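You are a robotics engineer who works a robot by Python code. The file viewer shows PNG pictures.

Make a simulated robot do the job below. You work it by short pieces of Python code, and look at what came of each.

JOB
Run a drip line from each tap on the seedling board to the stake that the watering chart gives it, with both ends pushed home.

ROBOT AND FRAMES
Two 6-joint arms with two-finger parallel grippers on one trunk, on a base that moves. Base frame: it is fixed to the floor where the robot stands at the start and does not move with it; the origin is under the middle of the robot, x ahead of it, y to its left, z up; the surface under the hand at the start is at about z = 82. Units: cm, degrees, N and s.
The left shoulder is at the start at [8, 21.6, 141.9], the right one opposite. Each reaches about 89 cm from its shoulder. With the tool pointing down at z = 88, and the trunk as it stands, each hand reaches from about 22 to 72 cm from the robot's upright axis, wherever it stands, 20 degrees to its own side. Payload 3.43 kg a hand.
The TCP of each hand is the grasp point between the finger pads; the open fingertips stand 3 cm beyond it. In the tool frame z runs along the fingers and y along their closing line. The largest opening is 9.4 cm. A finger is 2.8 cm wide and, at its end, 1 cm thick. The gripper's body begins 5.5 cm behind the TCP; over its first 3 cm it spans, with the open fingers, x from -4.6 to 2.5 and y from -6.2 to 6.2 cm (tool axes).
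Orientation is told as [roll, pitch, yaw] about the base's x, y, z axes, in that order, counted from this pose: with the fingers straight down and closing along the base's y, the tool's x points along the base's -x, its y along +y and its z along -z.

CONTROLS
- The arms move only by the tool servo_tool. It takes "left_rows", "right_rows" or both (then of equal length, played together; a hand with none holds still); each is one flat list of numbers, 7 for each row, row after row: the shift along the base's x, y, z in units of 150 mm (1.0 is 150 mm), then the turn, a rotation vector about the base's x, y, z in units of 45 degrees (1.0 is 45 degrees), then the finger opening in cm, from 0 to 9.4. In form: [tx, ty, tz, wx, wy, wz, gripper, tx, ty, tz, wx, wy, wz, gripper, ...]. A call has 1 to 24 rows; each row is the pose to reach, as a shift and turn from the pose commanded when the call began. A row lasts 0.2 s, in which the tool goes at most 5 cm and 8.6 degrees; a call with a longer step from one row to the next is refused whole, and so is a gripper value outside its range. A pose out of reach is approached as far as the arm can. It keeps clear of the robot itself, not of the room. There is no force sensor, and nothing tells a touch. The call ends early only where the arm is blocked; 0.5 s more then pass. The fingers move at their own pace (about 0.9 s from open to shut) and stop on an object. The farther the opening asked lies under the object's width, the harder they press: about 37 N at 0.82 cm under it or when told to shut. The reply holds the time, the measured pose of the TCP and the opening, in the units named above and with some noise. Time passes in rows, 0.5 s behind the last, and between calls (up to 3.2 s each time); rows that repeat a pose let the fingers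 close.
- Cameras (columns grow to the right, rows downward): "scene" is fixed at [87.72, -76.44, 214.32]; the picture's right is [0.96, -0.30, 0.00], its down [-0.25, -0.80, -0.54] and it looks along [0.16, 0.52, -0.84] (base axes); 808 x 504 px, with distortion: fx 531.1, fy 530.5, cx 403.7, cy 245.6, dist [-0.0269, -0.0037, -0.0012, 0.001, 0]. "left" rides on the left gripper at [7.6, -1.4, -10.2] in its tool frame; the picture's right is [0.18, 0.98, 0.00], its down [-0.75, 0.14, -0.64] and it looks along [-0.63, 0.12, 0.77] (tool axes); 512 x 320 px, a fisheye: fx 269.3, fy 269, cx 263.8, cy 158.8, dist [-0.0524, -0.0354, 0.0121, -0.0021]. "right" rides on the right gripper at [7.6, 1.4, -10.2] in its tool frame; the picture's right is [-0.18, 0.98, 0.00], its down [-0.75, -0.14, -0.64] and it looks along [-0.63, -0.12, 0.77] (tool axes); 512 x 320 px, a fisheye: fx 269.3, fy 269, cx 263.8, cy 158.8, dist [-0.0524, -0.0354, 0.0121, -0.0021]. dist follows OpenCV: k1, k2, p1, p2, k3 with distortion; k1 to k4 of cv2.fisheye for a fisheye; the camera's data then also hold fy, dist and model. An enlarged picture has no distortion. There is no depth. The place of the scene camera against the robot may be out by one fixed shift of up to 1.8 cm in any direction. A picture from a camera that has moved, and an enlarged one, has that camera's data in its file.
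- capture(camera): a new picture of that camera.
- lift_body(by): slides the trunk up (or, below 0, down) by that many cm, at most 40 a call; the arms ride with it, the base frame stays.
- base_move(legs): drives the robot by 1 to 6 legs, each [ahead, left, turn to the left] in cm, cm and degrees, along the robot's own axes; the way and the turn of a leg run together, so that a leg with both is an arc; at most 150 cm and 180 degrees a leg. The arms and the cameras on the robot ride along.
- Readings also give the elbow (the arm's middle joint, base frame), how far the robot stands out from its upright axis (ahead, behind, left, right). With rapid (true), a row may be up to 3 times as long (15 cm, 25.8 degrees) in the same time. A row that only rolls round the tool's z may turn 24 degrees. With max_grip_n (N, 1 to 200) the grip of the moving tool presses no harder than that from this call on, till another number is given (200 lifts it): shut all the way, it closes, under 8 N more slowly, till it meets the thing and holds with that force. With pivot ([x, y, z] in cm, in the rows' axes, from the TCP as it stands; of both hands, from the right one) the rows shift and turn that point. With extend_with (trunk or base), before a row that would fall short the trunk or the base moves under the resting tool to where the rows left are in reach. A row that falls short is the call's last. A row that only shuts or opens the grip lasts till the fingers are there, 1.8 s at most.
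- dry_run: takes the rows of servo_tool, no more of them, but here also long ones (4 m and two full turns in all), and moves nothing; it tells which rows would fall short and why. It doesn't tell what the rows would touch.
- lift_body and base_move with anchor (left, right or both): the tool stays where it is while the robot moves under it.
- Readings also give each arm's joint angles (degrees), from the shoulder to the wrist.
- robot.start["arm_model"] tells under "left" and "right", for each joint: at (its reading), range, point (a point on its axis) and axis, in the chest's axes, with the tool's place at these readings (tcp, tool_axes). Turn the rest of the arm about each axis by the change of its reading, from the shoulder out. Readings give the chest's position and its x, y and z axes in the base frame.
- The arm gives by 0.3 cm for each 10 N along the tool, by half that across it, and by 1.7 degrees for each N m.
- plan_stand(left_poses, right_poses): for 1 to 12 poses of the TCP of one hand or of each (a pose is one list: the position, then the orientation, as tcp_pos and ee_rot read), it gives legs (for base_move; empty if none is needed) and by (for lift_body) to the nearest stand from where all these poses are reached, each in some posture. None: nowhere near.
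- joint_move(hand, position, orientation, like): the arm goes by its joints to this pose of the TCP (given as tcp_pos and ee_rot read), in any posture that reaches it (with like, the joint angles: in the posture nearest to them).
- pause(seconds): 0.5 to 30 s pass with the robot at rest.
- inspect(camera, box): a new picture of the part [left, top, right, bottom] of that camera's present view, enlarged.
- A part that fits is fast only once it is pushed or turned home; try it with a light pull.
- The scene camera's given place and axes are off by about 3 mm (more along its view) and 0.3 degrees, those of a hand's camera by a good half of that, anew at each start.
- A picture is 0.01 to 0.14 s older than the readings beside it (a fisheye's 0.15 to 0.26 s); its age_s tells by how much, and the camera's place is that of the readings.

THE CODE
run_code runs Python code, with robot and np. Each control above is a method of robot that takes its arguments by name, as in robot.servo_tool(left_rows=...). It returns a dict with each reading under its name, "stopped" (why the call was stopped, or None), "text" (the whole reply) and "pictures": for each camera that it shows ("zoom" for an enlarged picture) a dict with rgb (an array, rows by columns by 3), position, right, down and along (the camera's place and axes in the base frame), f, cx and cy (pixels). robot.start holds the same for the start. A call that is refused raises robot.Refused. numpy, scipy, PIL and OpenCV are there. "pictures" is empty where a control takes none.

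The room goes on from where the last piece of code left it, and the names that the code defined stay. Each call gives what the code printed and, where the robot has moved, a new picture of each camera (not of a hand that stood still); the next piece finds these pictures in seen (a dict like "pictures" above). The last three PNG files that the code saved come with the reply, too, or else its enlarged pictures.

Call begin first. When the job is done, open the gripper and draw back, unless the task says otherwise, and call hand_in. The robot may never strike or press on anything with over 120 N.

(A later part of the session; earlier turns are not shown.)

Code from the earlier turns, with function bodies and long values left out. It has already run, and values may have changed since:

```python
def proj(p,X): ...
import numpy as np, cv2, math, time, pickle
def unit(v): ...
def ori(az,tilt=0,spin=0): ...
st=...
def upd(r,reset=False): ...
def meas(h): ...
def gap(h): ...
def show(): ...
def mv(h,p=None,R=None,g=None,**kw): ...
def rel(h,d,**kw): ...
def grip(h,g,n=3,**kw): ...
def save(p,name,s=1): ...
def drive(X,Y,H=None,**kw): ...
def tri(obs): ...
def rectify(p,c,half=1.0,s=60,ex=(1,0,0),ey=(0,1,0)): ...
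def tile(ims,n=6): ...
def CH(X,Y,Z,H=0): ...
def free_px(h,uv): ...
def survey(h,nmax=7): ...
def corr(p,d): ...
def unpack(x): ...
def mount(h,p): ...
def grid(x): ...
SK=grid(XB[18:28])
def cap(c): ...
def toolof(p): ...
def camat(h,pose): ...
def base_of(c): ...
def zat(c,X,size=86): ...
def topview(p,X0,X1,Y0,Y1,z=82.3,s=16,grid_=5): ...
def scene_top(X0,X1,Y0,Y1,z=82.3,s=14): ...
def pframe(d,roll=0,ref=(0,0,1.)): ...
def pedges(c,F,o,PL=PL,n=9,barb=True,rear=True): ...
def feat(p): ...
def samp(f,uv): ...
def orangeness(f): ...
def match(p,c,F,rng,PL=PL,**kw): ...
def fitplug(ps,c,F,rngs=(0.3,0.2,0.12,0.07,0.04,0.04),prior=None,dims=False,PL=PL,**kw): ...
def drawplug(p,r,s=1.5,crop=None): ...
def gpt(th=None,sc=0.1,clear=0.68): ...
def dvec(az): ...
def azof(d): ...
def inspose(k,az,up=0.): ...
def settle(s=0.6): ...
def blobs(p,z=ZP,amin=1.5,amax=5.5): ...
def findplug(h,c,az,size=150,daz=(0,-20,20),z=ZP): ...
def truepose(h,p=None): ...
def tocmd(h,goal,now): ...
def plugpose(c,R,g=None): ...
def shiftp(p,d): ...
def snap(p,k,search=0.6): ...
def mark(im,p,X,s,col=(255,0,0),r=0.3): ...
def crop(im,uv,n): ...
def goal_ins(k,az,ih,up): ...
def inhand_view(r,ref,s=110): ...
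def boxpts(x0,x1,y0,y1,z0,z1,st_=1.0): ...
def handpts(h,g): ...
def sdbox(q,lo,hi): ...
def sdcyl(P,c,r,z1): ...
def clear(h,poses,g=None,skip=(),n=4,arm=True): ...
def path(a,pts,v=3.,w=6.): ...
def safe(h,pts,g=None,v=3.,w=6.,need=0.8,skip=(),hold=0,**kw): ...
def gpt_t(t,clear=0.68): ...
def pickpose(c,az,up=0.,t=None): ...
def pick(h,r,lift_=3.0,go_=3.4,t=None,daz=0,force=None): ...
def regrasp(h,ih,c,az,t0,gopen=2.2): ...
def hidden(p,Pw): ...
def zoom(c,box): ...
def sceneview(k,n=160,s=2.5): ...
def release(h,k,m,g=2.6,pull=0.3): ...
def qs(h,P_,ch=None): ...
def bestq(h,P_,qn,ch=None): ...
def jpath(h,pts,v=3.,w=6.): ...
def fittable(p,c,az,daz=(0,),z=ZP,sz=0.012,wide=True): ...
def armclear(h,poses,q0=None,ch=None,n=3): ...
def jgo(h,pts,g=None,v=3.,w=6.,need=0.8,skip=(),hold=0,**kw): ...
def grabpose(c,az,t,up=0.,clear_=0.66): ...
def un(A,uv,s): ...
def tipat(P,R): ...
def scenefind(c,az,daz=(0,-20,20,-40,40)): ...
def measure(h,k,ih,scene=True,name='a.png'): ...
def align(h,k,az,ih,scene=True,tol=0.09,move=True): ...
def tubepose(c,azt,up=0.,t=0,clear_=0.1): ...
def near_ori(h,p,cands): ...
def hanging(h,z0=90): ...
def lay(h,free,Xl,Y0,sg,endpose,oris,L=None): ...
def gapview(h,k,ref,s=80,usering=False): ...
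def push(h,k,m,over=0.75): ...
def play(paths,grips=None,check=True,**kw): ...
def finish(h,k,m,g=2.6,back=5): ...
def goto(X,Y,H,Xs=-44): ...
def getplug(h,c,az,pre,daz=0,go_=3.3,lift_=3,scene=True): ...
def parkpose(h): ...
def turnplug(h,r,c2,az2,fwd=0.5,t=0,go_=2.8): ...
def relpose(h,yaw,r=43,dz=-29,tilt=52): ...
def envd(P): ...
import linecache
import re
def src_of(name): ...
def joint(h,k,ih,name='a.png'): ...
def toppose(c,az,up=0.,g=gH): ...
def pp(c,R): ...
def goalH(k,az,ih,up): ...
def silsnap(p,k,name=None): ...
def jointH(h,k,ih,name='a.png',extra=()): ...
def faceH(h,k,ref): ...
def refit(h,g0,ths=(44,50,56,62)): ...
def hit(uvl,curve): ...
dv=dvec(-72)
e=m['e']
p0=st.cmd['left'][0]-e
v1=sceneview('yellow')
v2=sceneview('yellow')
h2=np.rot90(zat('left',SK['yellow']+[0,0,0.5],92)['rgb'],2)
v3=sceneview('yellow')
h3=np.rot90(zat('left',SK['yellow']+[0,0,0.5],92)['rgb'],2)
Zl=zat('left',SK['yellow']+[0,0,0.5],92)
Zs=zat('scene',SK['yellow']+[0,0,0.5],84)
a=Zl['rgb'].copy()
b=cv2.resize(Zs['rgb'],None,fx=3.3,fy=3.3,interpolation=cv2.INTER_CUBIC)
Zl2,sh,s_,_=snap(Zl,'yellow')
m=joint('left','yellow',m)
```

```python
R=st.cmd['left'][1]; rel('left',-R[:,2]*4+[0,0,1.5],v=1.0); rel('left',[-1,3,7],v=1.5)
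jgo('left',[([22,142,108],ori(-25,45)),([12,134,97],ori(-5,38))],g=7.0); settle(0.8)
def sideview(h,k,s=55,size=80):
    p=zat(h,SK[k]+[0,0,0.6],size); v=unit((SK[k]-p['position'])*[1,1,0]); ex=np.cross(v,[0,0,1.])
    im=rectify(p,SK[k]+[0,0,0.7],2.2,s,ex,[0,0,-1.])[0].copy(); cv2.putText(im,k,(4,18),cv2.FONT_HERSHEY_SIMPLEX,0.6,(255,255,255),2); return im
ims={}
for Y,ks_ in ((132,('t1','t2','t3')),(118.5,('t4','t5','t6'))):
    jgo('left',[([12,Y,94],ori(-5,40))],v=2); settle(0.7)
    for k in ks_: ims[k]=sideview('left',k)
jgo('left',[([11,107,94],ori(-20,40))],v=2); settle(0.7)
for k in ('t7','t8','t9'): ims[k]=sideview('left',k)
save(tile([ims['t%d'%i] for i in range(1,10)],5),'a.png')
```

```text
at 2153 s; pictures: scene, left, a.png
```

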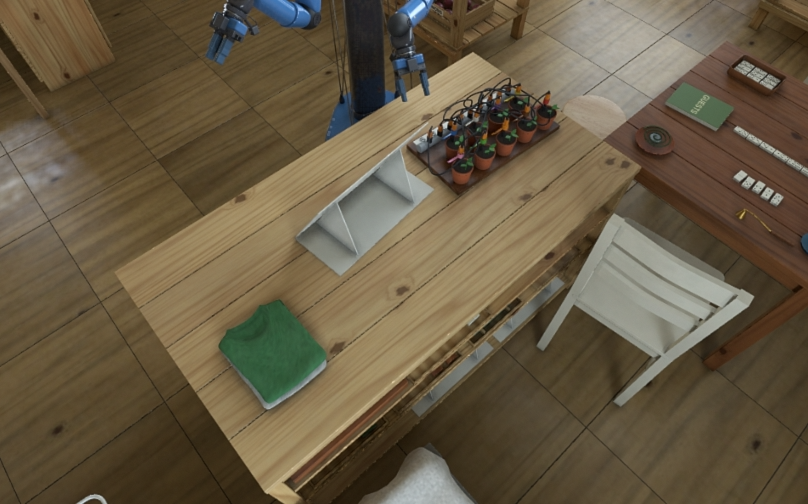

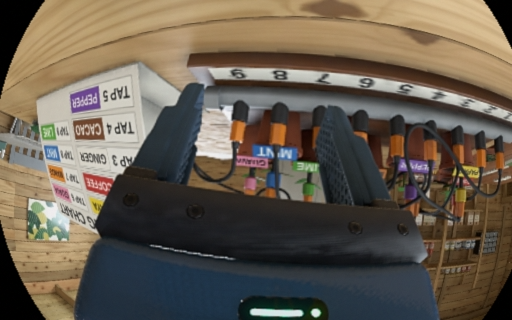

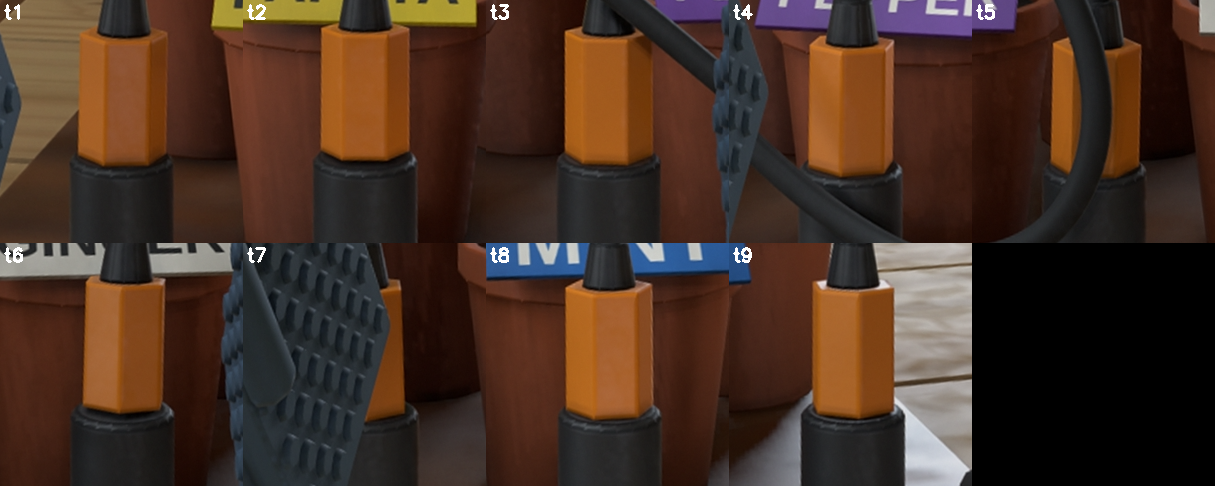

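```python
def sideview2(h,k,s=100,size=54):
    p=zat(h,SK[k]+[0,0,0.2],size); v=unit((SK[k]-p['position'])*[1,1,0]); ex=np.cross(v,[0,0,1.])
    im=rectify(p,SK[k]+[0,0,0.2],1.5,s,ex,[0,0,-1.])[0].copy(); cv2.putText(im,k,(4,18),cv2.FONT_HERSHEY_SIMPLEX,0.6,(255,255,255),2); return im
jgo('left',[([15,111.5,89.3],ori(-8,58))],g=9.0,v=1.5); settle(0.8); print(cap('left')['position'])
ims2=[sideview2('left',k) for k in ('t5','t6','t7','t8')]
save(tile(ims2,4),'a.png')
```

```text
[  2.11 112.    88.32]
at 2155 s; pictures: scene, left, a.png
```

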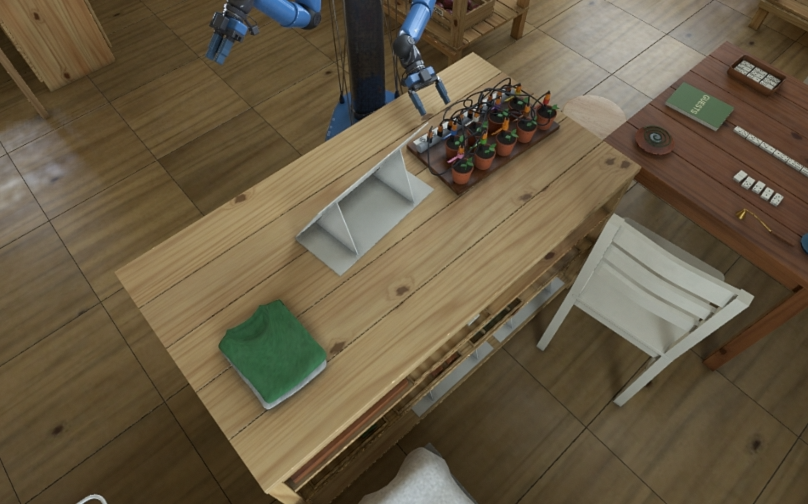

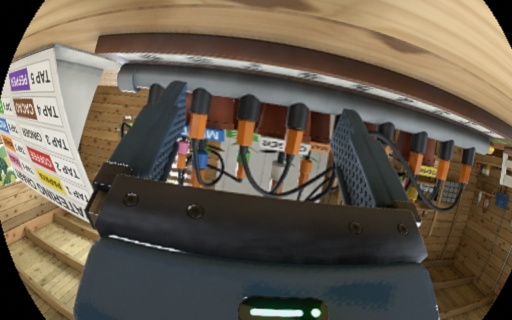

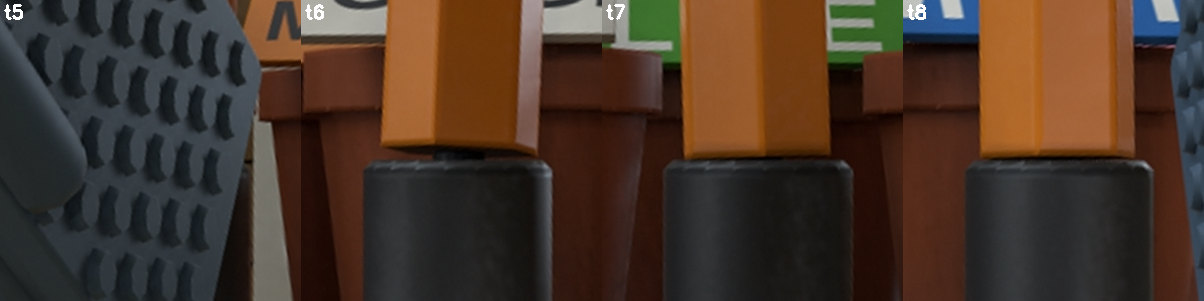

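```python
V={'t6':ims2[1],'t7':ims2[2],'t8':ims2[3]}
for Y,az_,ks_ in ((103,-15,('t9',)),(121,-8,('t4','t5')),(132,-5,('t1','t2','t3'))):
    jgo('left',[([13,Y,89.3],ori(az_,58))],v=1.8); settle(0.7)
    for k in ks_: V[k]=sideview2('left',k)
save(tile([V['t%d'%i] for i in range(1,10)],5),'a.png')
```

```text
at 2163 s; pictures: scene, left, a.png
```

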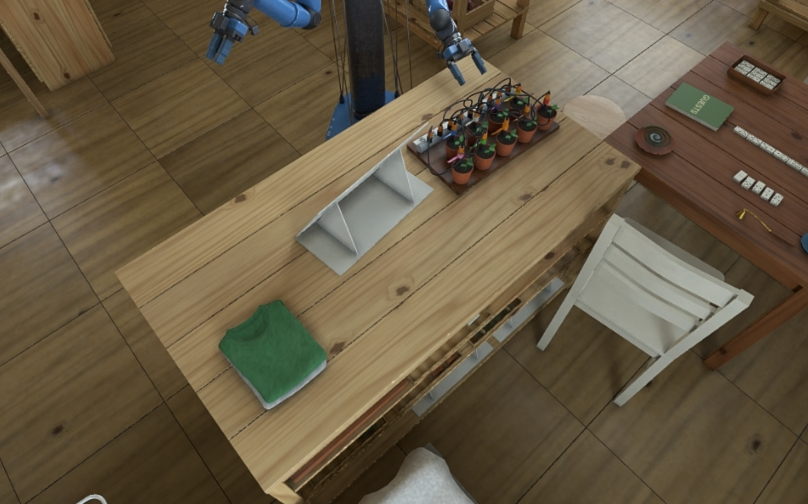

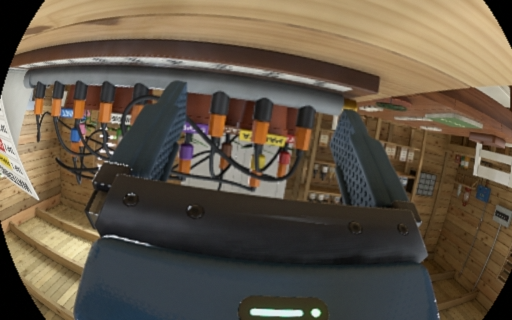

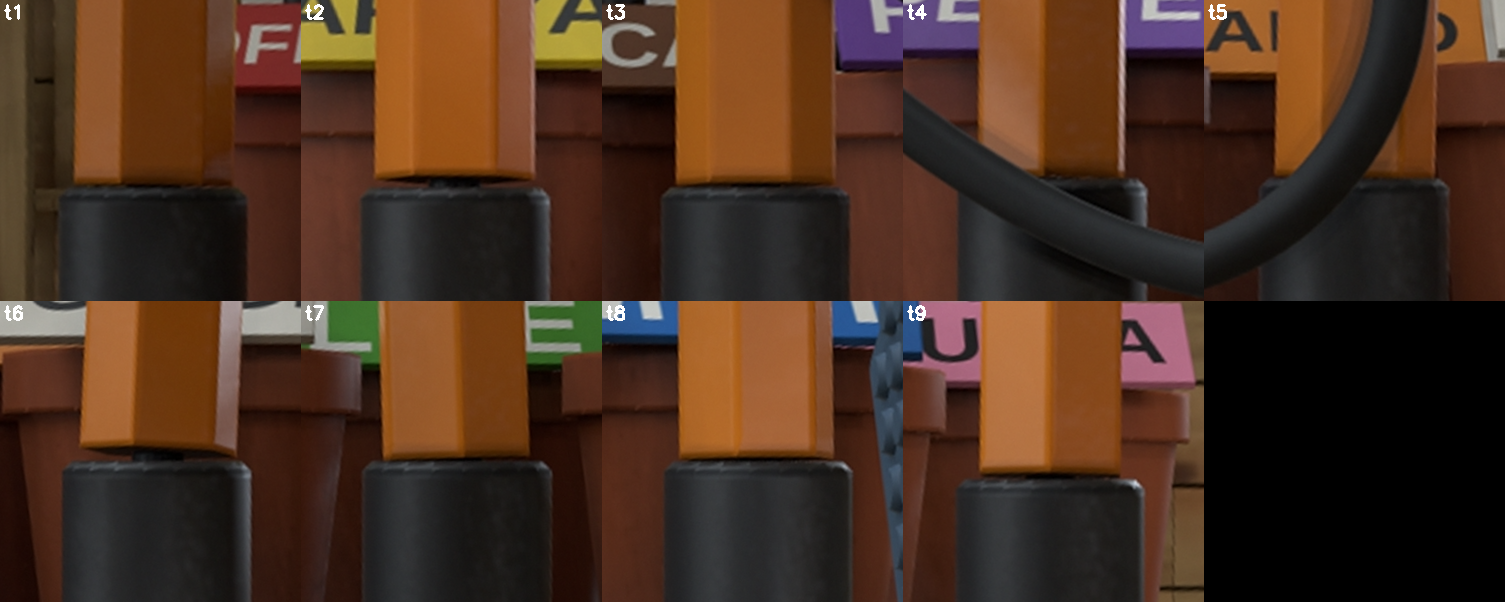

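```python
azp=-6
Pp,Rp=inspose('t6',azp,0.1)
jgo('left',[([12,122,91],ori(-6,50)),(Pp-dvec(azp)*9+[0,0,0.3],Rp),(Pp-dvec(azp)*3.5+[0,0,0.2],Rp)],g=2.6,v=1.5,hold=2); settle(0.8)
def standing(h,k):
    p=zat(h,SK[k]+[0,0,0.9],92); best=None
    for ro in (0,15,30,45):
        F0=pframe(np.array([0,0,-1.]),ro,np.array([0,1.,0])); c0=SK[k]+[0,0,1.14]; v=unit(c0-p['position'])
        pr=lambda c,F:np.r_[((c-c0)@v)/0.05,(c-c0)/0.4,F[:2,2]/0.08]
        r=fitplug([p],c0,F0,(0.3,0.2,0.12,0.07,0.04),pr,barb=False)
        if best is None or r['q']>best['q']: best=r
    best['p']=p; tp,tR=toolof(p); best['g']=tR.T@(best['c']-tp); best['Ft']=tR.T@best['F']
    print(k,'c-SK',best['c']-SK[k],'lean',np.degrees(best['F'][:2,2]).round(1),'q %.2f'%best['q'],'in tool',best['g']); return best
r=standing('left','t6'); save(drawplug(r['p'],r,1),'a.png')
```

```text
t6 c-SK [ 0.08 -0.08  1.12] lean [-6.8  2.1] q 0.48 in tool [-2.71 -0.2   5.69]
at 2168 s; pictures: scene, left, a.png
```

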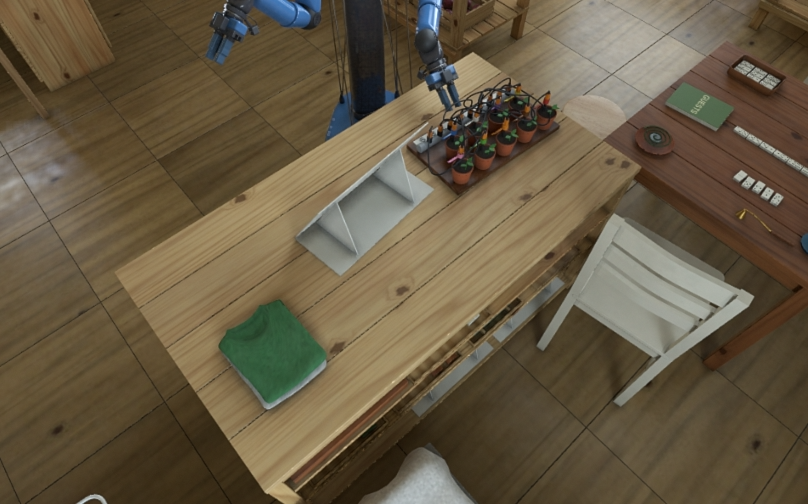

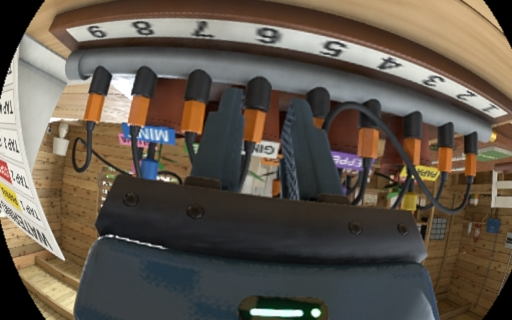

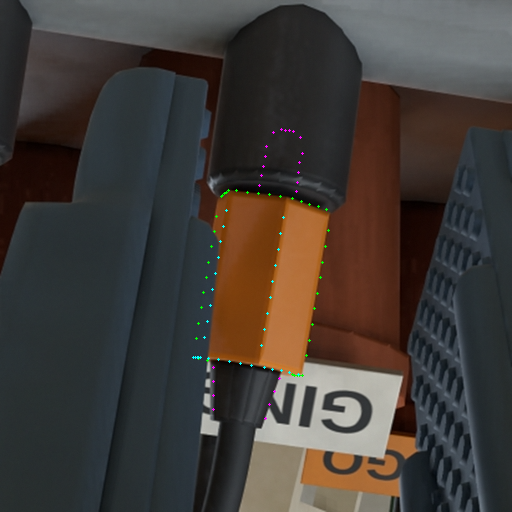

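```python
Rg=ori(azp,39); gG=np.array([-0.45,0,2.78]); cP=SK['t6']+[0.12,-0.06,1.17]
now=truepose('left',r['p'])
G=tocmd('left',(cP-Rg@gG,Rg),now)
safe('left',[(G[0]-dvec(azp)*1.8+[0,0,0.15],G[1]),G],v=0.7,hold=2,need=0.3,skip=[('finger','t6+'),('finger','t6'),('body','t6+')]); settle(0.6)
r=standing('left','t6'); a0=sideview2('left','t6',size=70)
dl=r['g']-gG; print('dl',dl)
if np.abs(dl).max()>0.12:
    rel('left',meas('left')[1]@dl*0.9,hold=2); settle(0.5); r=standing('left','t6')
grip('left',0,n=1); settle(0.6); print(gap('left')); r=standing('left','t6'); a1=sideview2('left','t6',size=70)
p_hold=st.cmd['left'][0].copy(); z0=meas('left')[0][2]
mv('left',p_hold+[0,0,0.3],v=0.25,hold=2); settle(0.5); print('rise',meas('left')[0][2]-z0); a2=sideview2('left','t6',size=70); r2=standing('left','t6')
mv('left',p_hold,v=0.25,hold=1)
save(tile([a0,a1,a2],3),'a.png')
```

```text
t6 c-SK [-0.08 -0.07  1.25] lean [-4.8  2.3] q 0.47 in tool [-0.36  0.18  2.62]
dl [ 0.09  0.18 -0.16]
t6 c-SK [-0.01 -0.16  1.2 ] lean [-7.1  2.5] q 0.41 in tool [-0.49 -0.08  2.88]
1.42
t6 c-SK [ 0.   -0.07  1.19] lean [-8.   1.4] q 0.35 in tool [-0.41  0.08  2.93]
rise 0.010000000000005116
t6 c-SK [0.06 0.   1.28] lean [-4.  0.] q 0.55 in tool [-0.45  0.05  2.96]
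at 2175 s; pictures: scene, left, a.png
```

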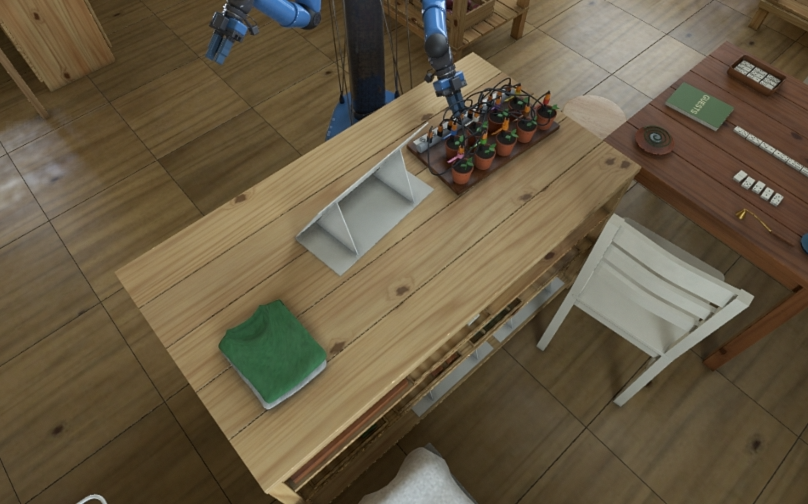

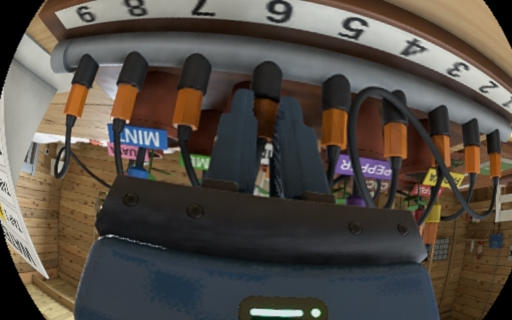

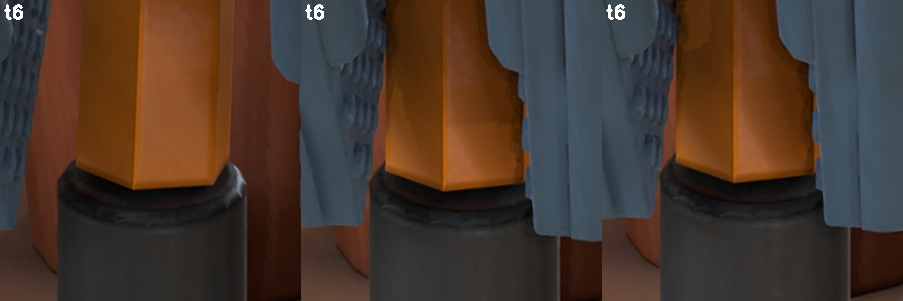

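```python
p1,R1=st.cmd['left']; piv=p1+R1@(np.array([-0.45,0.05,2.93])+1.1*np.array([0.72,0,0.69]))
dR=ori(azp,45.5)@ori(azp,39).T; P2=(piv+dR@(p1-piv),dR@R1)
mv('left',P2[0]-[0,0,0.1],P2[1],v=0.2,w=1.5,hold=1); settle(0.5); a0=sideview2('left','t6',size=70)
mv('left',P2[0]-[0,0,0.8],v=0.2,hold=2); settle(0.5); a1=sideview2('left','t6',size=70); print('lag',meas('left')[0]-st.cmd['left'][0])
mv('left',P2[0]-[0,0,0.1],v=0.25,hold=1); grip('left',2.6,n=1); settle(0.8); a2=sideview2('left','t6',size=70)
rel('left',-dvec(azp)*4+[0,0,0.3],v=1.0); rel('left',-dvec(azp)*5,v=1.5)
jgo('left',[([14.5,113.5,89.3],ori(-8,58))],g=9.0,v=1.5); settle(3); a3=sideview2('left','t6')
save(tile([a0,a1,a2,a3],4),'a.png')
```

```text
lag [0.06 0.01 0.93]
at 2188 s; pictures: scene, left, a.png
```

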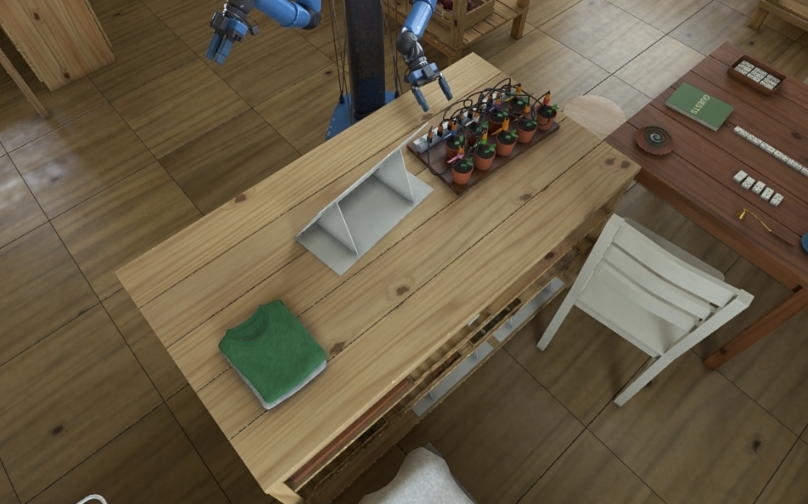

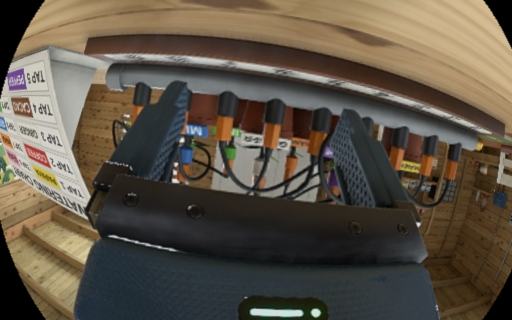

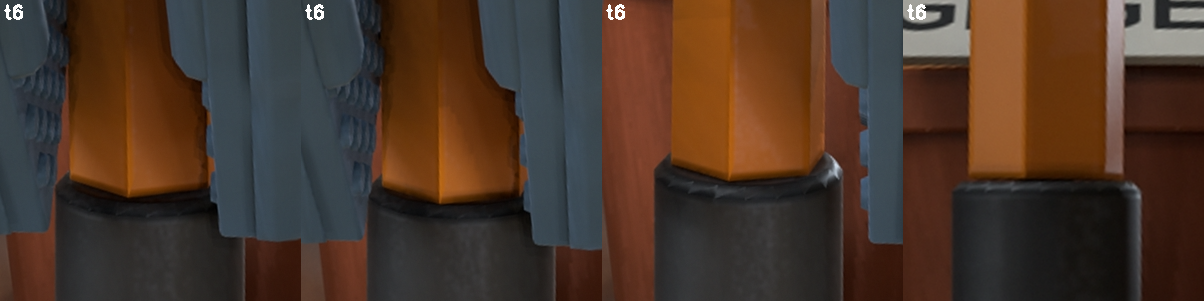

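```python
def reseat(h,k,az,r,lean):
    sk=[('finger',k+'+'),('finger',k),('body',k+'+')]
    Rg=ori(az,45-lean); cP=SK[k]+dvec(az)*0.02*lean+[0,0,1.15]
    G=tocmd(h,(cP-Rg@gG,Rg),truepose(h,r['p']))
    safe(h,[(G[0]-dvec(az)*1.8+[0,0,0.15],G[1]),G],v=0.7,hold=2,need=0.3,skip=sk); settle(0.6)
    r=standing(h,k); dl=r['g']-gG
    if np.abs(dl).max()>0.15 and np.abs(dl).max()<0.6: rel(h,meas(h)[1]@dl*0.7,hold=2); settle(0.5); r=standing(h,k)
    a0=sideview2(h,k,size=70)
    grip(h,0,n=1); settle(0.6); print('gap',gap(h)); assert gap(h)>1.1
    p1,R1=st.cmd[h]; piv=p1+R1@(gG+1.1*np.array([0.72,0,0.69])); dR=ori(az,45)@Rg.T; P2=(piv+dR@(p1-piv),dR@R1)
    mv(h,P2[0]-[0,0,0.1],P2[1],v=0.2,w=1.5,hold=1); mv(h,P2[0]-[0,0,0.75],v=0.2,hold=2); settle(0.5); print('lag',meas(h)[0]-st.cmd[h][0]); z0=meas(h)[0][2]
    mv(h,P2[0]+[0,0,0.15],v=0.25,hold=2); settle(0.5); print('rise in pull',meas(h)[0][2]-z0); a1=sideview2(h,k,size=70)
    mv(h,P2[0]-[0,0,0.55],v=0.25,hold=2); mv(h,P2[0]-[0,0,0.12],v=0.25,hold=1); grip(h,2.6,n=1); settle(0.8); a2=sideview2(h,k,size=70)
    return [a0,a1,a2]
azp=-4; Pp,Rp=inspose('t2',azp,0.1)
jgo('left',[([13,124,90.5],ori(-6,52)),(Pp-dvec(azp)*11+[0,0,0.3],Rp)],g=2.6,v=1.5); 
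jgo('left',[(Pp-dvec(azp)*3.5+[0,0,0.2],Rp)],v=1.0,hold=2); settle(0.8)
r=standing('left','t2'); save(drawplug(r['p'],r,1),'a.png')
```

```text
t2 c-SK [-0.03 -0.03  1.14] lean [-4.6 -0.1] q 0.51 in tool [-2.66 -0.18  5.65]
at 2194 s; pictures: scene, left, a.png
```

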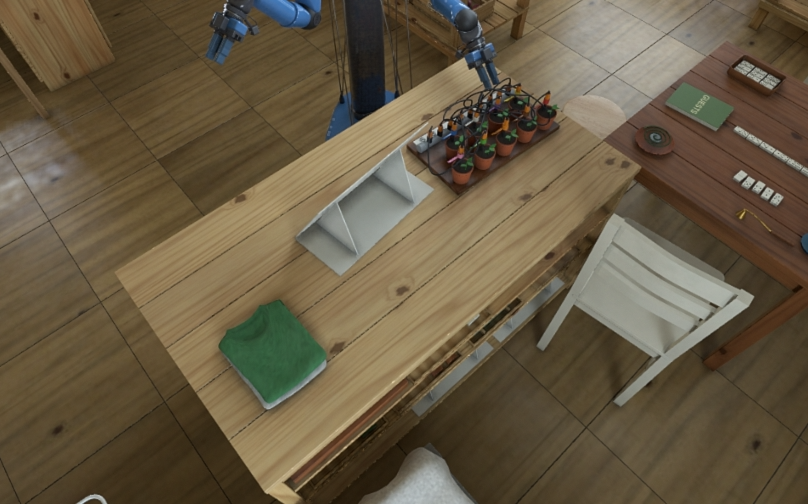

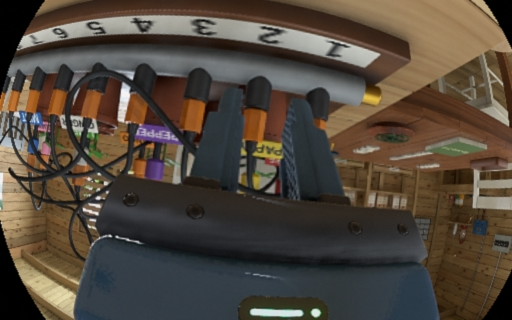

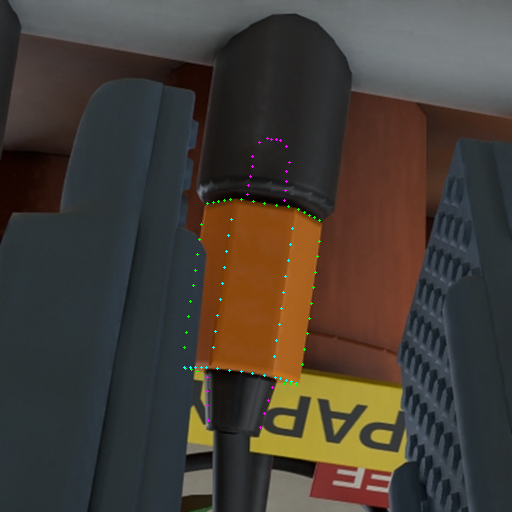

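```python
ims3=reseat('left','t2',azp,r,4.5)
rel('left',-dvec(azp)*4+[0,0,0.2],v=1.0); rel('left',-dvec(azp)*6,v=1.5)
jgo('left',[([13,132,89.3],ori(-5,58))],g=9.0,v=1.5); settle(3)
save(tile(ims3+[sideview2('left',k) for k in ('t1','t2','t3')],3),'a.png')
```

```text
t2 c-SK [-0.03 -0.01  1.14] lean [-5.2 -1. ] q 0.36 in tool [-0.39  0.01  2.6 ]
t2 c-SK [-0.02 -0.1   1.18] lean [-3.5 -0.1] q 0.53 in tool [-0.54  0.08  2.92]
gap 1.28
lag [-0.02  0.06  0.68]
rise in pull 0.10999999999999943
at 2216 s; pictures: scene, left, a.png
```

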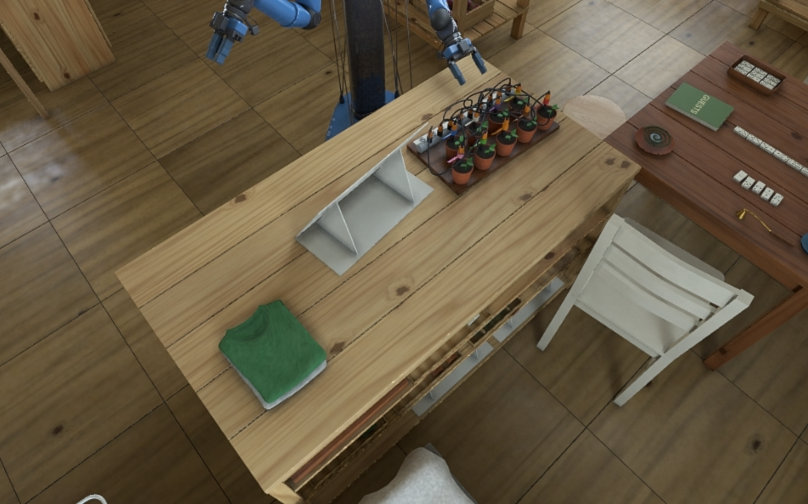

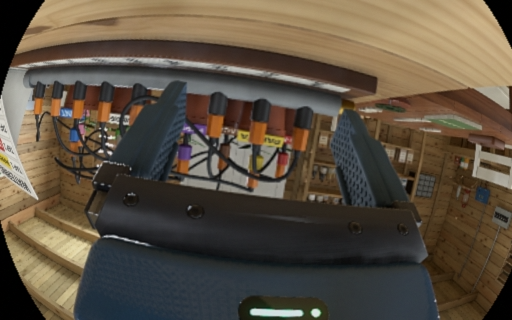

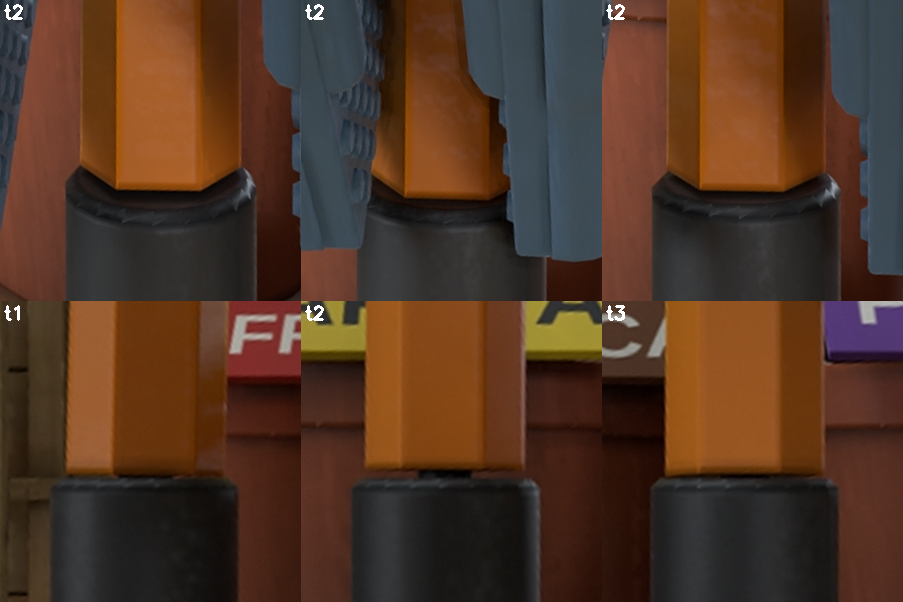

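```python
def repress(h,k,az,r,over=0.95):
    sk=[('finger',k+'+'),('finger',k),('body',k+'+')]
    Rg=ori(az,45); cP=SK[k]+[0,0,1.15]; g2=np.array([-0.35,0,2.85])
    G=tocmd(h,(cP-Rg@g2,Rg),truepose(h,r['p']))
    safe(h,[(G[0]-dvec(az)*1.8+[0,0,0.15],G[1]),G],v=0.7,hold=2,need=0.3,skip=sk); settle(0.6)
    r=standing(h,k); dl=r['g']-g2
    if 0.2<np.abs(dl).max()<0.6: rel(h,meas(h)[1]@dl*0.6,hold=2); settle(0.5); r=standing(h,k)
    grip(h,0,n=1); settle(0.6); print('gap',gap(h)); assert gap(h)>1.1
    a0=sideview2(h,k,size=70); p1=st.cmd[h][0].copy(); z0=meas(h)[0][2]
    mv(h,p1-[0,0,over],v=0.2,hold=3); settle(0.5); print('lag',meas(h)[0]-st.cmd[h][0],'went down',z0-meas(h)[0][2]); a1=sideview2(h,k,size=70)
    mv(h,p1-[0,0,0.3],v=0.25,hold=1); grip(h,2.6,n=1); settle(0.8); a2=sideview2(h,k,size=70)
    return [a0,a1,a2]
jgo('left',[(Pp-dvec(azp)*11+[0,0,0.3],Rp)],g=2.6,v=1.5)
jgo('left',[(Pp-dvec(azp)*3.5+[0,0,0.2],Rp)],v=1.0,hold=2); settle(0.8)
r=standing('left','t2'); ims3=repress('left','t2',azp,r)
rel('left',-dvec(azp)*4+[0,0,0.3],v=1.0); rel('left',-dvec(azp)*6,v=1.5)
jgo('left',[([13,132,89.3],ori(-5,58))],g=9.0,v=1.5); settle(3)
save(tile(ims3+[sideview2('left',k) for k in ('t1','t2','t3')],3),'a.png')
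```

```text
t2 c-SK [ 0.05 -0.09  1.11] lean [-2.6 -0.1] q 0.54 in tool [-2.81 -0.15  5.65]
t2 c-SK [ 0.04 -0.06  1.23] lean [-3.3 -0.1] q 0.42 in tool [-0.26 -0.18  2.78]
gap 1.25
lag [0.1  0.06 0.85] went down 0.0799999999999983
at 2236 s; pictures: scene, a.png
```

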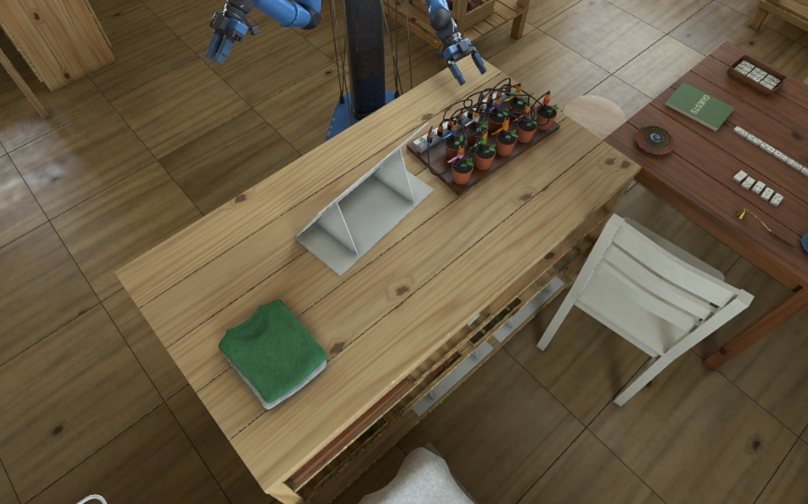

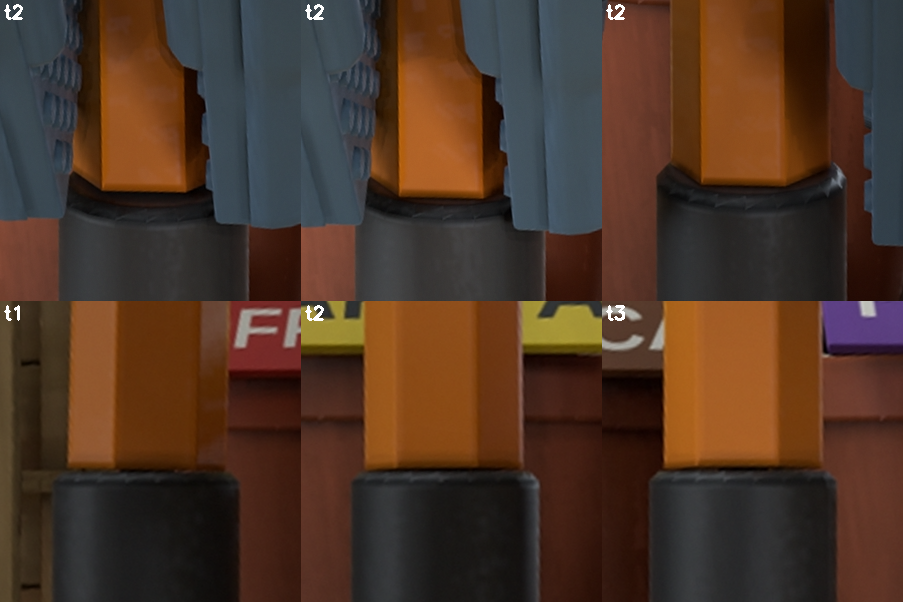

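```python
STK=['blue','white','purple','yellow','pink','green','orange','brown','red']; print({k:SK[k].round(1).tolist() for k in STK})
VS={k:[] for k in STK}
def sv3(h,k,size=54,half=1.4,s=70):
    p=zat(h,SK[k]+[0,0,0.2],size); v=unit((SK[k]-p['position'])*[1,1,0]); ex=np.cross(v,[0,0,1.])
    im=rectify(p,SK[k]+[0,0,0.2],half,s,ex,[0,0,-1.])[0].copy(); cv2.putText(im,k,(4,14),cv2.FONT_HERSHEY_SIMPLEX,0.45,(255,255,255),1); return im
for Y,az_,ks_ in ((142,-20,('yellow','red','brown')),(133,-8,('yellow','red','brown','purple')),(124,-5,('purple','brown','orange')),(115,-5,('white','orange','green')),(107,-8,('blue','green','pink','white')),(100,-8,('blue','pink'))):
    jgo('left',[([13,Y,95.7],ori(az_,58))],v=1.8); settle(0.7)
    for k in ks_: VS[k].append(sv3('left',k))
print(cap('left')['position'])
L_=[im for k in STK for im in VS[k]]; save(tile(L_,7),'a.png')
```

```text
{'blue': [33.0, 103.9, 94.5], 'white': [33.5, 113.4, 94.5], 'purple': [34.0, 122.9, 94.5], 'yellow': [34.5, 132.4, 94.5], 'pink': [41.3, 98.7, 94.5], 'green': [41.8, 108.2, 94.5], 'orange': [42.3, 117.7, 94.5], 'brown': [42.8, 127.2, 94.5], 'red': [43.3, 136.6, 94.5]}
[-0.16 99.1  94.52]
at 2250 s; pictures: scene, left, a.png
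```

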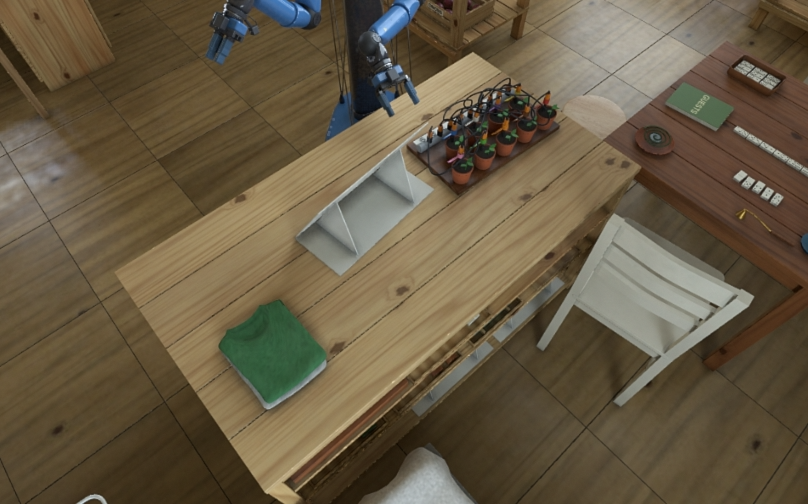

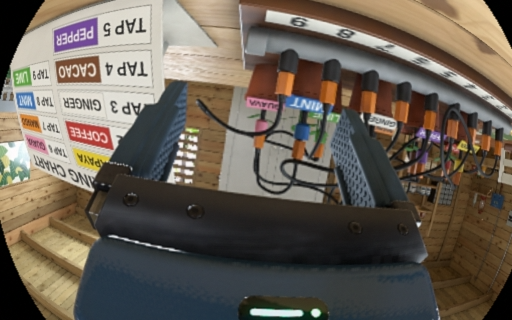

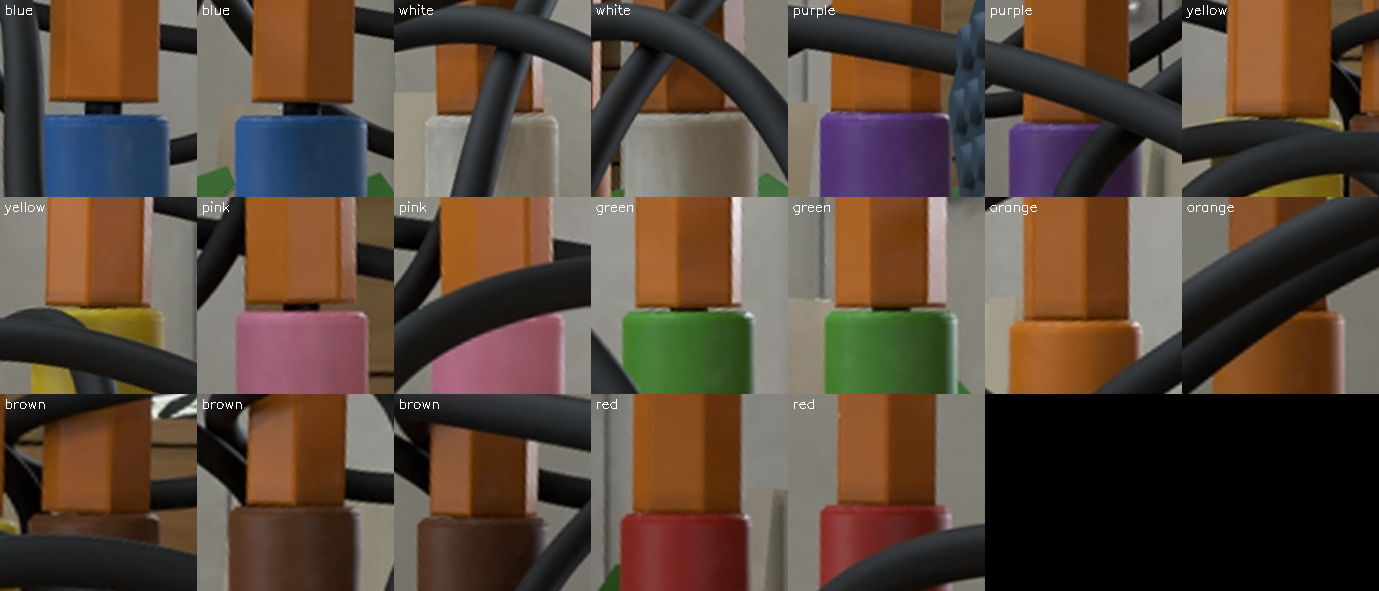

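```python
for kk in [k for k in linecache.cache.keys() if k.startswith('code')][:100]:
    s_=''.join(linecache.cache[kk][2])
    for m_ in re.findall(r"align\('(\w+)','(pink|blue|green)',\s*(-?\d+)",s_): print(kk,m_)
jgo('left',[([14,103,103],ori(-8,48))],v=1.8); settle(0.7)
save(np.rot90(zoom('left',[175,10,365,180])['rgb'],2).copy(),'a.png',1.6)
save(zoom('scene',[410,100,520,185]),'b.png')
for k in ('blue','pink','green'):
    for t in (45,32):
      for a in (-60,-35,-15,5):
        R_=ori(a,t); P_=(SK[k]+[0,0,1.1]-R_@np.array([-0.45,0,2.85]),R_); q=qs('left',P_)
        print(k,t,a,q[0] if q else None,[x[:3] for x in clear('left',P_,2.6,skip=[('finger',k),('finger',k+'+'),('finger',k+'pot')],n=2)],[x[:3] for x in armclear('left',[P_])][:1] if q else '')
```

```text
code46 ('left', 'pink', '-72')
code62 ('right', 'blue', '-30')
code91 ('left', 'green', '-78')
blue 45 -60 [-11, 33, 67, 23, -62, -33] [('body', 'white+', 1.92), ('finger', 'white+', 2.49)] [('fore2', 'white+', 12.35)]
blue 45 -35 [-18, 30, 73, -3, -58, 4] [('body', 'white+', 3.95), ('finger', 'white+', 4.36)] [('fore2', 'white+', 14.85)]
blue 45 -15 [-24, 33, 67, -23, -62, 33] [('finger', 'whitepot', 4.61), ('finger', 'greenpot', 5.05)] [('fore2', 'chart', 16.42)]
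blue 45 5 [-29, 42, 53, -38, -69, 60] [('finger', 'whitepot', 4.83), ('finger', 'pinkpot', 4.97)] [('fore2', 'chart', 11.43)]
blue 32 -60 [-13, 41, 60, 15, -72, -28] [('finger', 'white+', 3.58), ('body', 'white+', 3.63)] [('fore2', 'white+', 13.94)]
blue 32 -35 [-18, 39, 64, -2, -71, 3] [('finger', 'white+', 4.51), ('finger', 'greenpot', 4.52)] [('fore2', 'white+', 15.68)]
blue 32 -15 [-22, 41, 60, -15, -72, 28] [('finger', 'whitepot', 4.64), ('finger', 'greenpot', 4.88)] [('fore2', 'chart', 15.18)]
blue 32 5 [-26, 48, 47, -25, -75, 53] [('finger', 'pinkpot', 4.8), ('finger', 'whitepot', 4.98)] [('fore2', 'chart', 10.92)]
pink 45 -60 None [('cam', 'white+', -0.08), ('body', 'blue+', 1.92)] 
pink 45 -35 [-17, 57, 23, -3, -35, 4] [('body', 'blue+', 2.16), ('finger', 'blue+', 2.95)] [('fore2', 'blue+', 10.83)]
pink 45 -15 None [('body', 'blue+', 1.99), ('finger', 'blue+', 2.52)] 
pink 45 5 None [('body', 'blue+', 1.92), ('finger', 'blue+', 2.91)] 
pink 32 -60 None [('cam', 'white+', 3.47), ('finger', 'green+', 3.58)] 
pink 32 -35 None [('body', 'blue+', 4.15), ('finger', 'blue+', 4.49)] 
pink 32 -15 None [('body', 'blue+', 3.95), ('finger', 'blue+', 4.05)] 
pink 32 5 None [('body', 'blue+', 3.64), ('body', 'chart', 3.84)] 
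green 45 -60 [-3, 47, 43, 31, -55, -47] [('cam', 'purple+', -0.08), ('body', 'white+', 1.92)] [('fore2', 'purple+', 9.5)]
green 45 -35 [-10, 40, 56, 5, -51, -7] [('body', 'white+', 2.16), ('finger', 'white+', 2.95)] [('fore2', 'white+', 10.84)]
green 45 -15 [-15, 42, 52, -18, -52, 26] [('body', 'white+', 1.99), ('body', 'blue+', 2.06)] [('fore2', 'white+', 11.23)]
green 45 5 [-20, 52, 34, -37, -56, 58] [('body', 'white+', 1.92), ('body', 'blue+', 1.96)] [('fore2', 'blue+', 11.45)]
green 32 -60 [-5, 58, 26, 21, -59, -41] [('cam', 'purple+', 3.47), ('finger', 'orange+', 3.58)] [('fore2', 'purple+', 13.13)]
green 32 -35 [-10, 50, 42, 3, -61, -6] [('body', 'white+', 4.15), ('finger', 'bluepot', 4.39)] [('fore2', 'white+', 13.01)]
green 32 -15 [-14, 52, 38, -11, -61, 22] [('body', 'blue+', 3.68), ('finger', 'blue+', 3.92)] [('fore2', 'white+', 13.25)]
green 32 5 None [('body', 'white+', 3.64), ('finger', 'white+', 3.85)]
at 2252 s; pictures: scene, left, a.png, b.png
```

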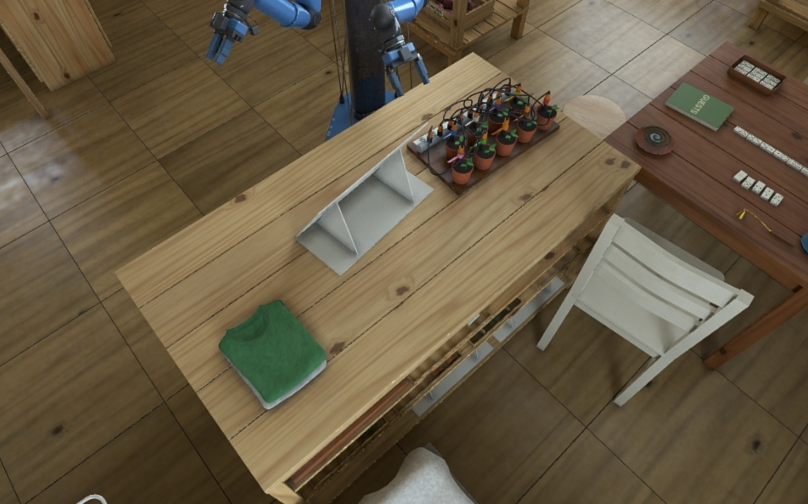

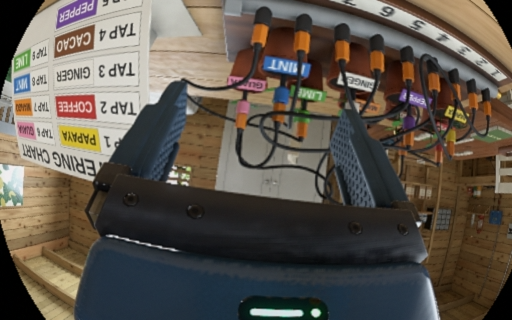

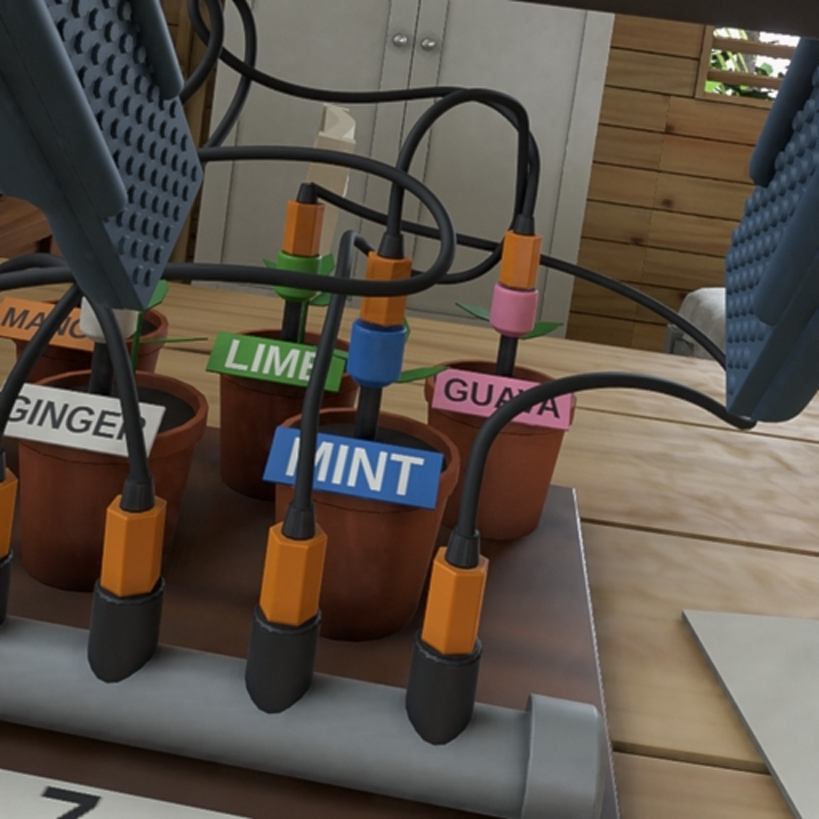

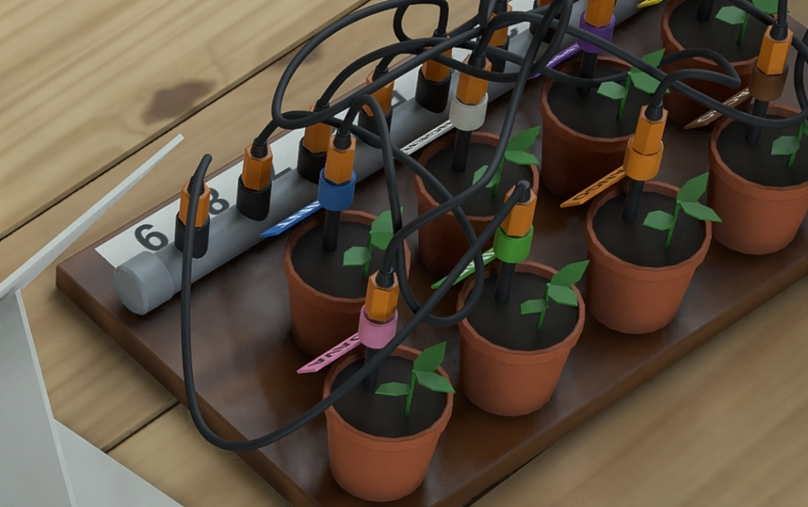

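```python
jgo('left',[([14,112,110],ori(-20,48))],g=2.6,v=2)
drive(-36.8,104); settle(1.5); upd(st.r,True); show()
gP=np.array([-0.45,0,2.8])
def presspose(k,az,t,back=0.):
    R_=ori(az,t); return SK[k]+[0,0,1.15]-R_@(gP+[0,0,back]),R_
for k,a in (('pink',-8),('green',-8),('blue',-12)):
    P_=presspose(k,a,33); print(k,qs('left',P_),clear('left',P_,2.6,skip=[('finger',k),('finger',k+'+'),('finger',k+'pot')],n=3),armclear('left',[P_])[:2])
```

```text
t 2257.4 robot [-36.81 103.18 -20.1 ] chest [-36.68 103.54 137.81] stopped None
  left [ 14.71  85.84 109.42] z [ 0.68 -0.22 -0.7 ] x [-0.66  0.21 -0.72] gap 2.61 q [-33.6  15.1   0.  120.  -24.7 -94.6  24.7] err [0. 0. 0.] 0.0
  right [-24.2   34.12 112.65] z [ 0.21 -0.79 -0.57] x [-0.15  0.55 -0.82] gap 2.65 q [ 55.    6.9   0.  133.6   0.1 -85.4   0. ] err [0. 0. 0.] 0.0
pink [[-2, 33, 74, -8, -75, 14]] [('body', 'blue+', 3.67, 0), ('finger', 'blue+', 3.75, 0), ('finger', 'bluepot', 4.65, 0)] [('fore2', 'chart', 7.71, 0), ('fore2', 'blue+', 13.17, 0)]
green [[8, 29, 81, -2, -77, 4]] [('body', 'blue+', 3.52, 0), ('body', 'white+', 3.67, 0), ('finger', 'blue+', 3.72, 0)] [('fore2', 'white+', 13.14, 0), ('fore2', 'blue+', 13.82, 0)]
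blue [[1, 17, 99, -4, -83, 6]] [('finger', 'whitepot', 4.67, 0), ('finger', 'greenpot', 4.95, 0), ('finger', 'pinkpot', 5.18, 0)] [('fore2', 'chart', 14.61, 0), ('fore2', 'blue+', 16.53, 0)]
at 2257 s; pictures: scene, right, left
```

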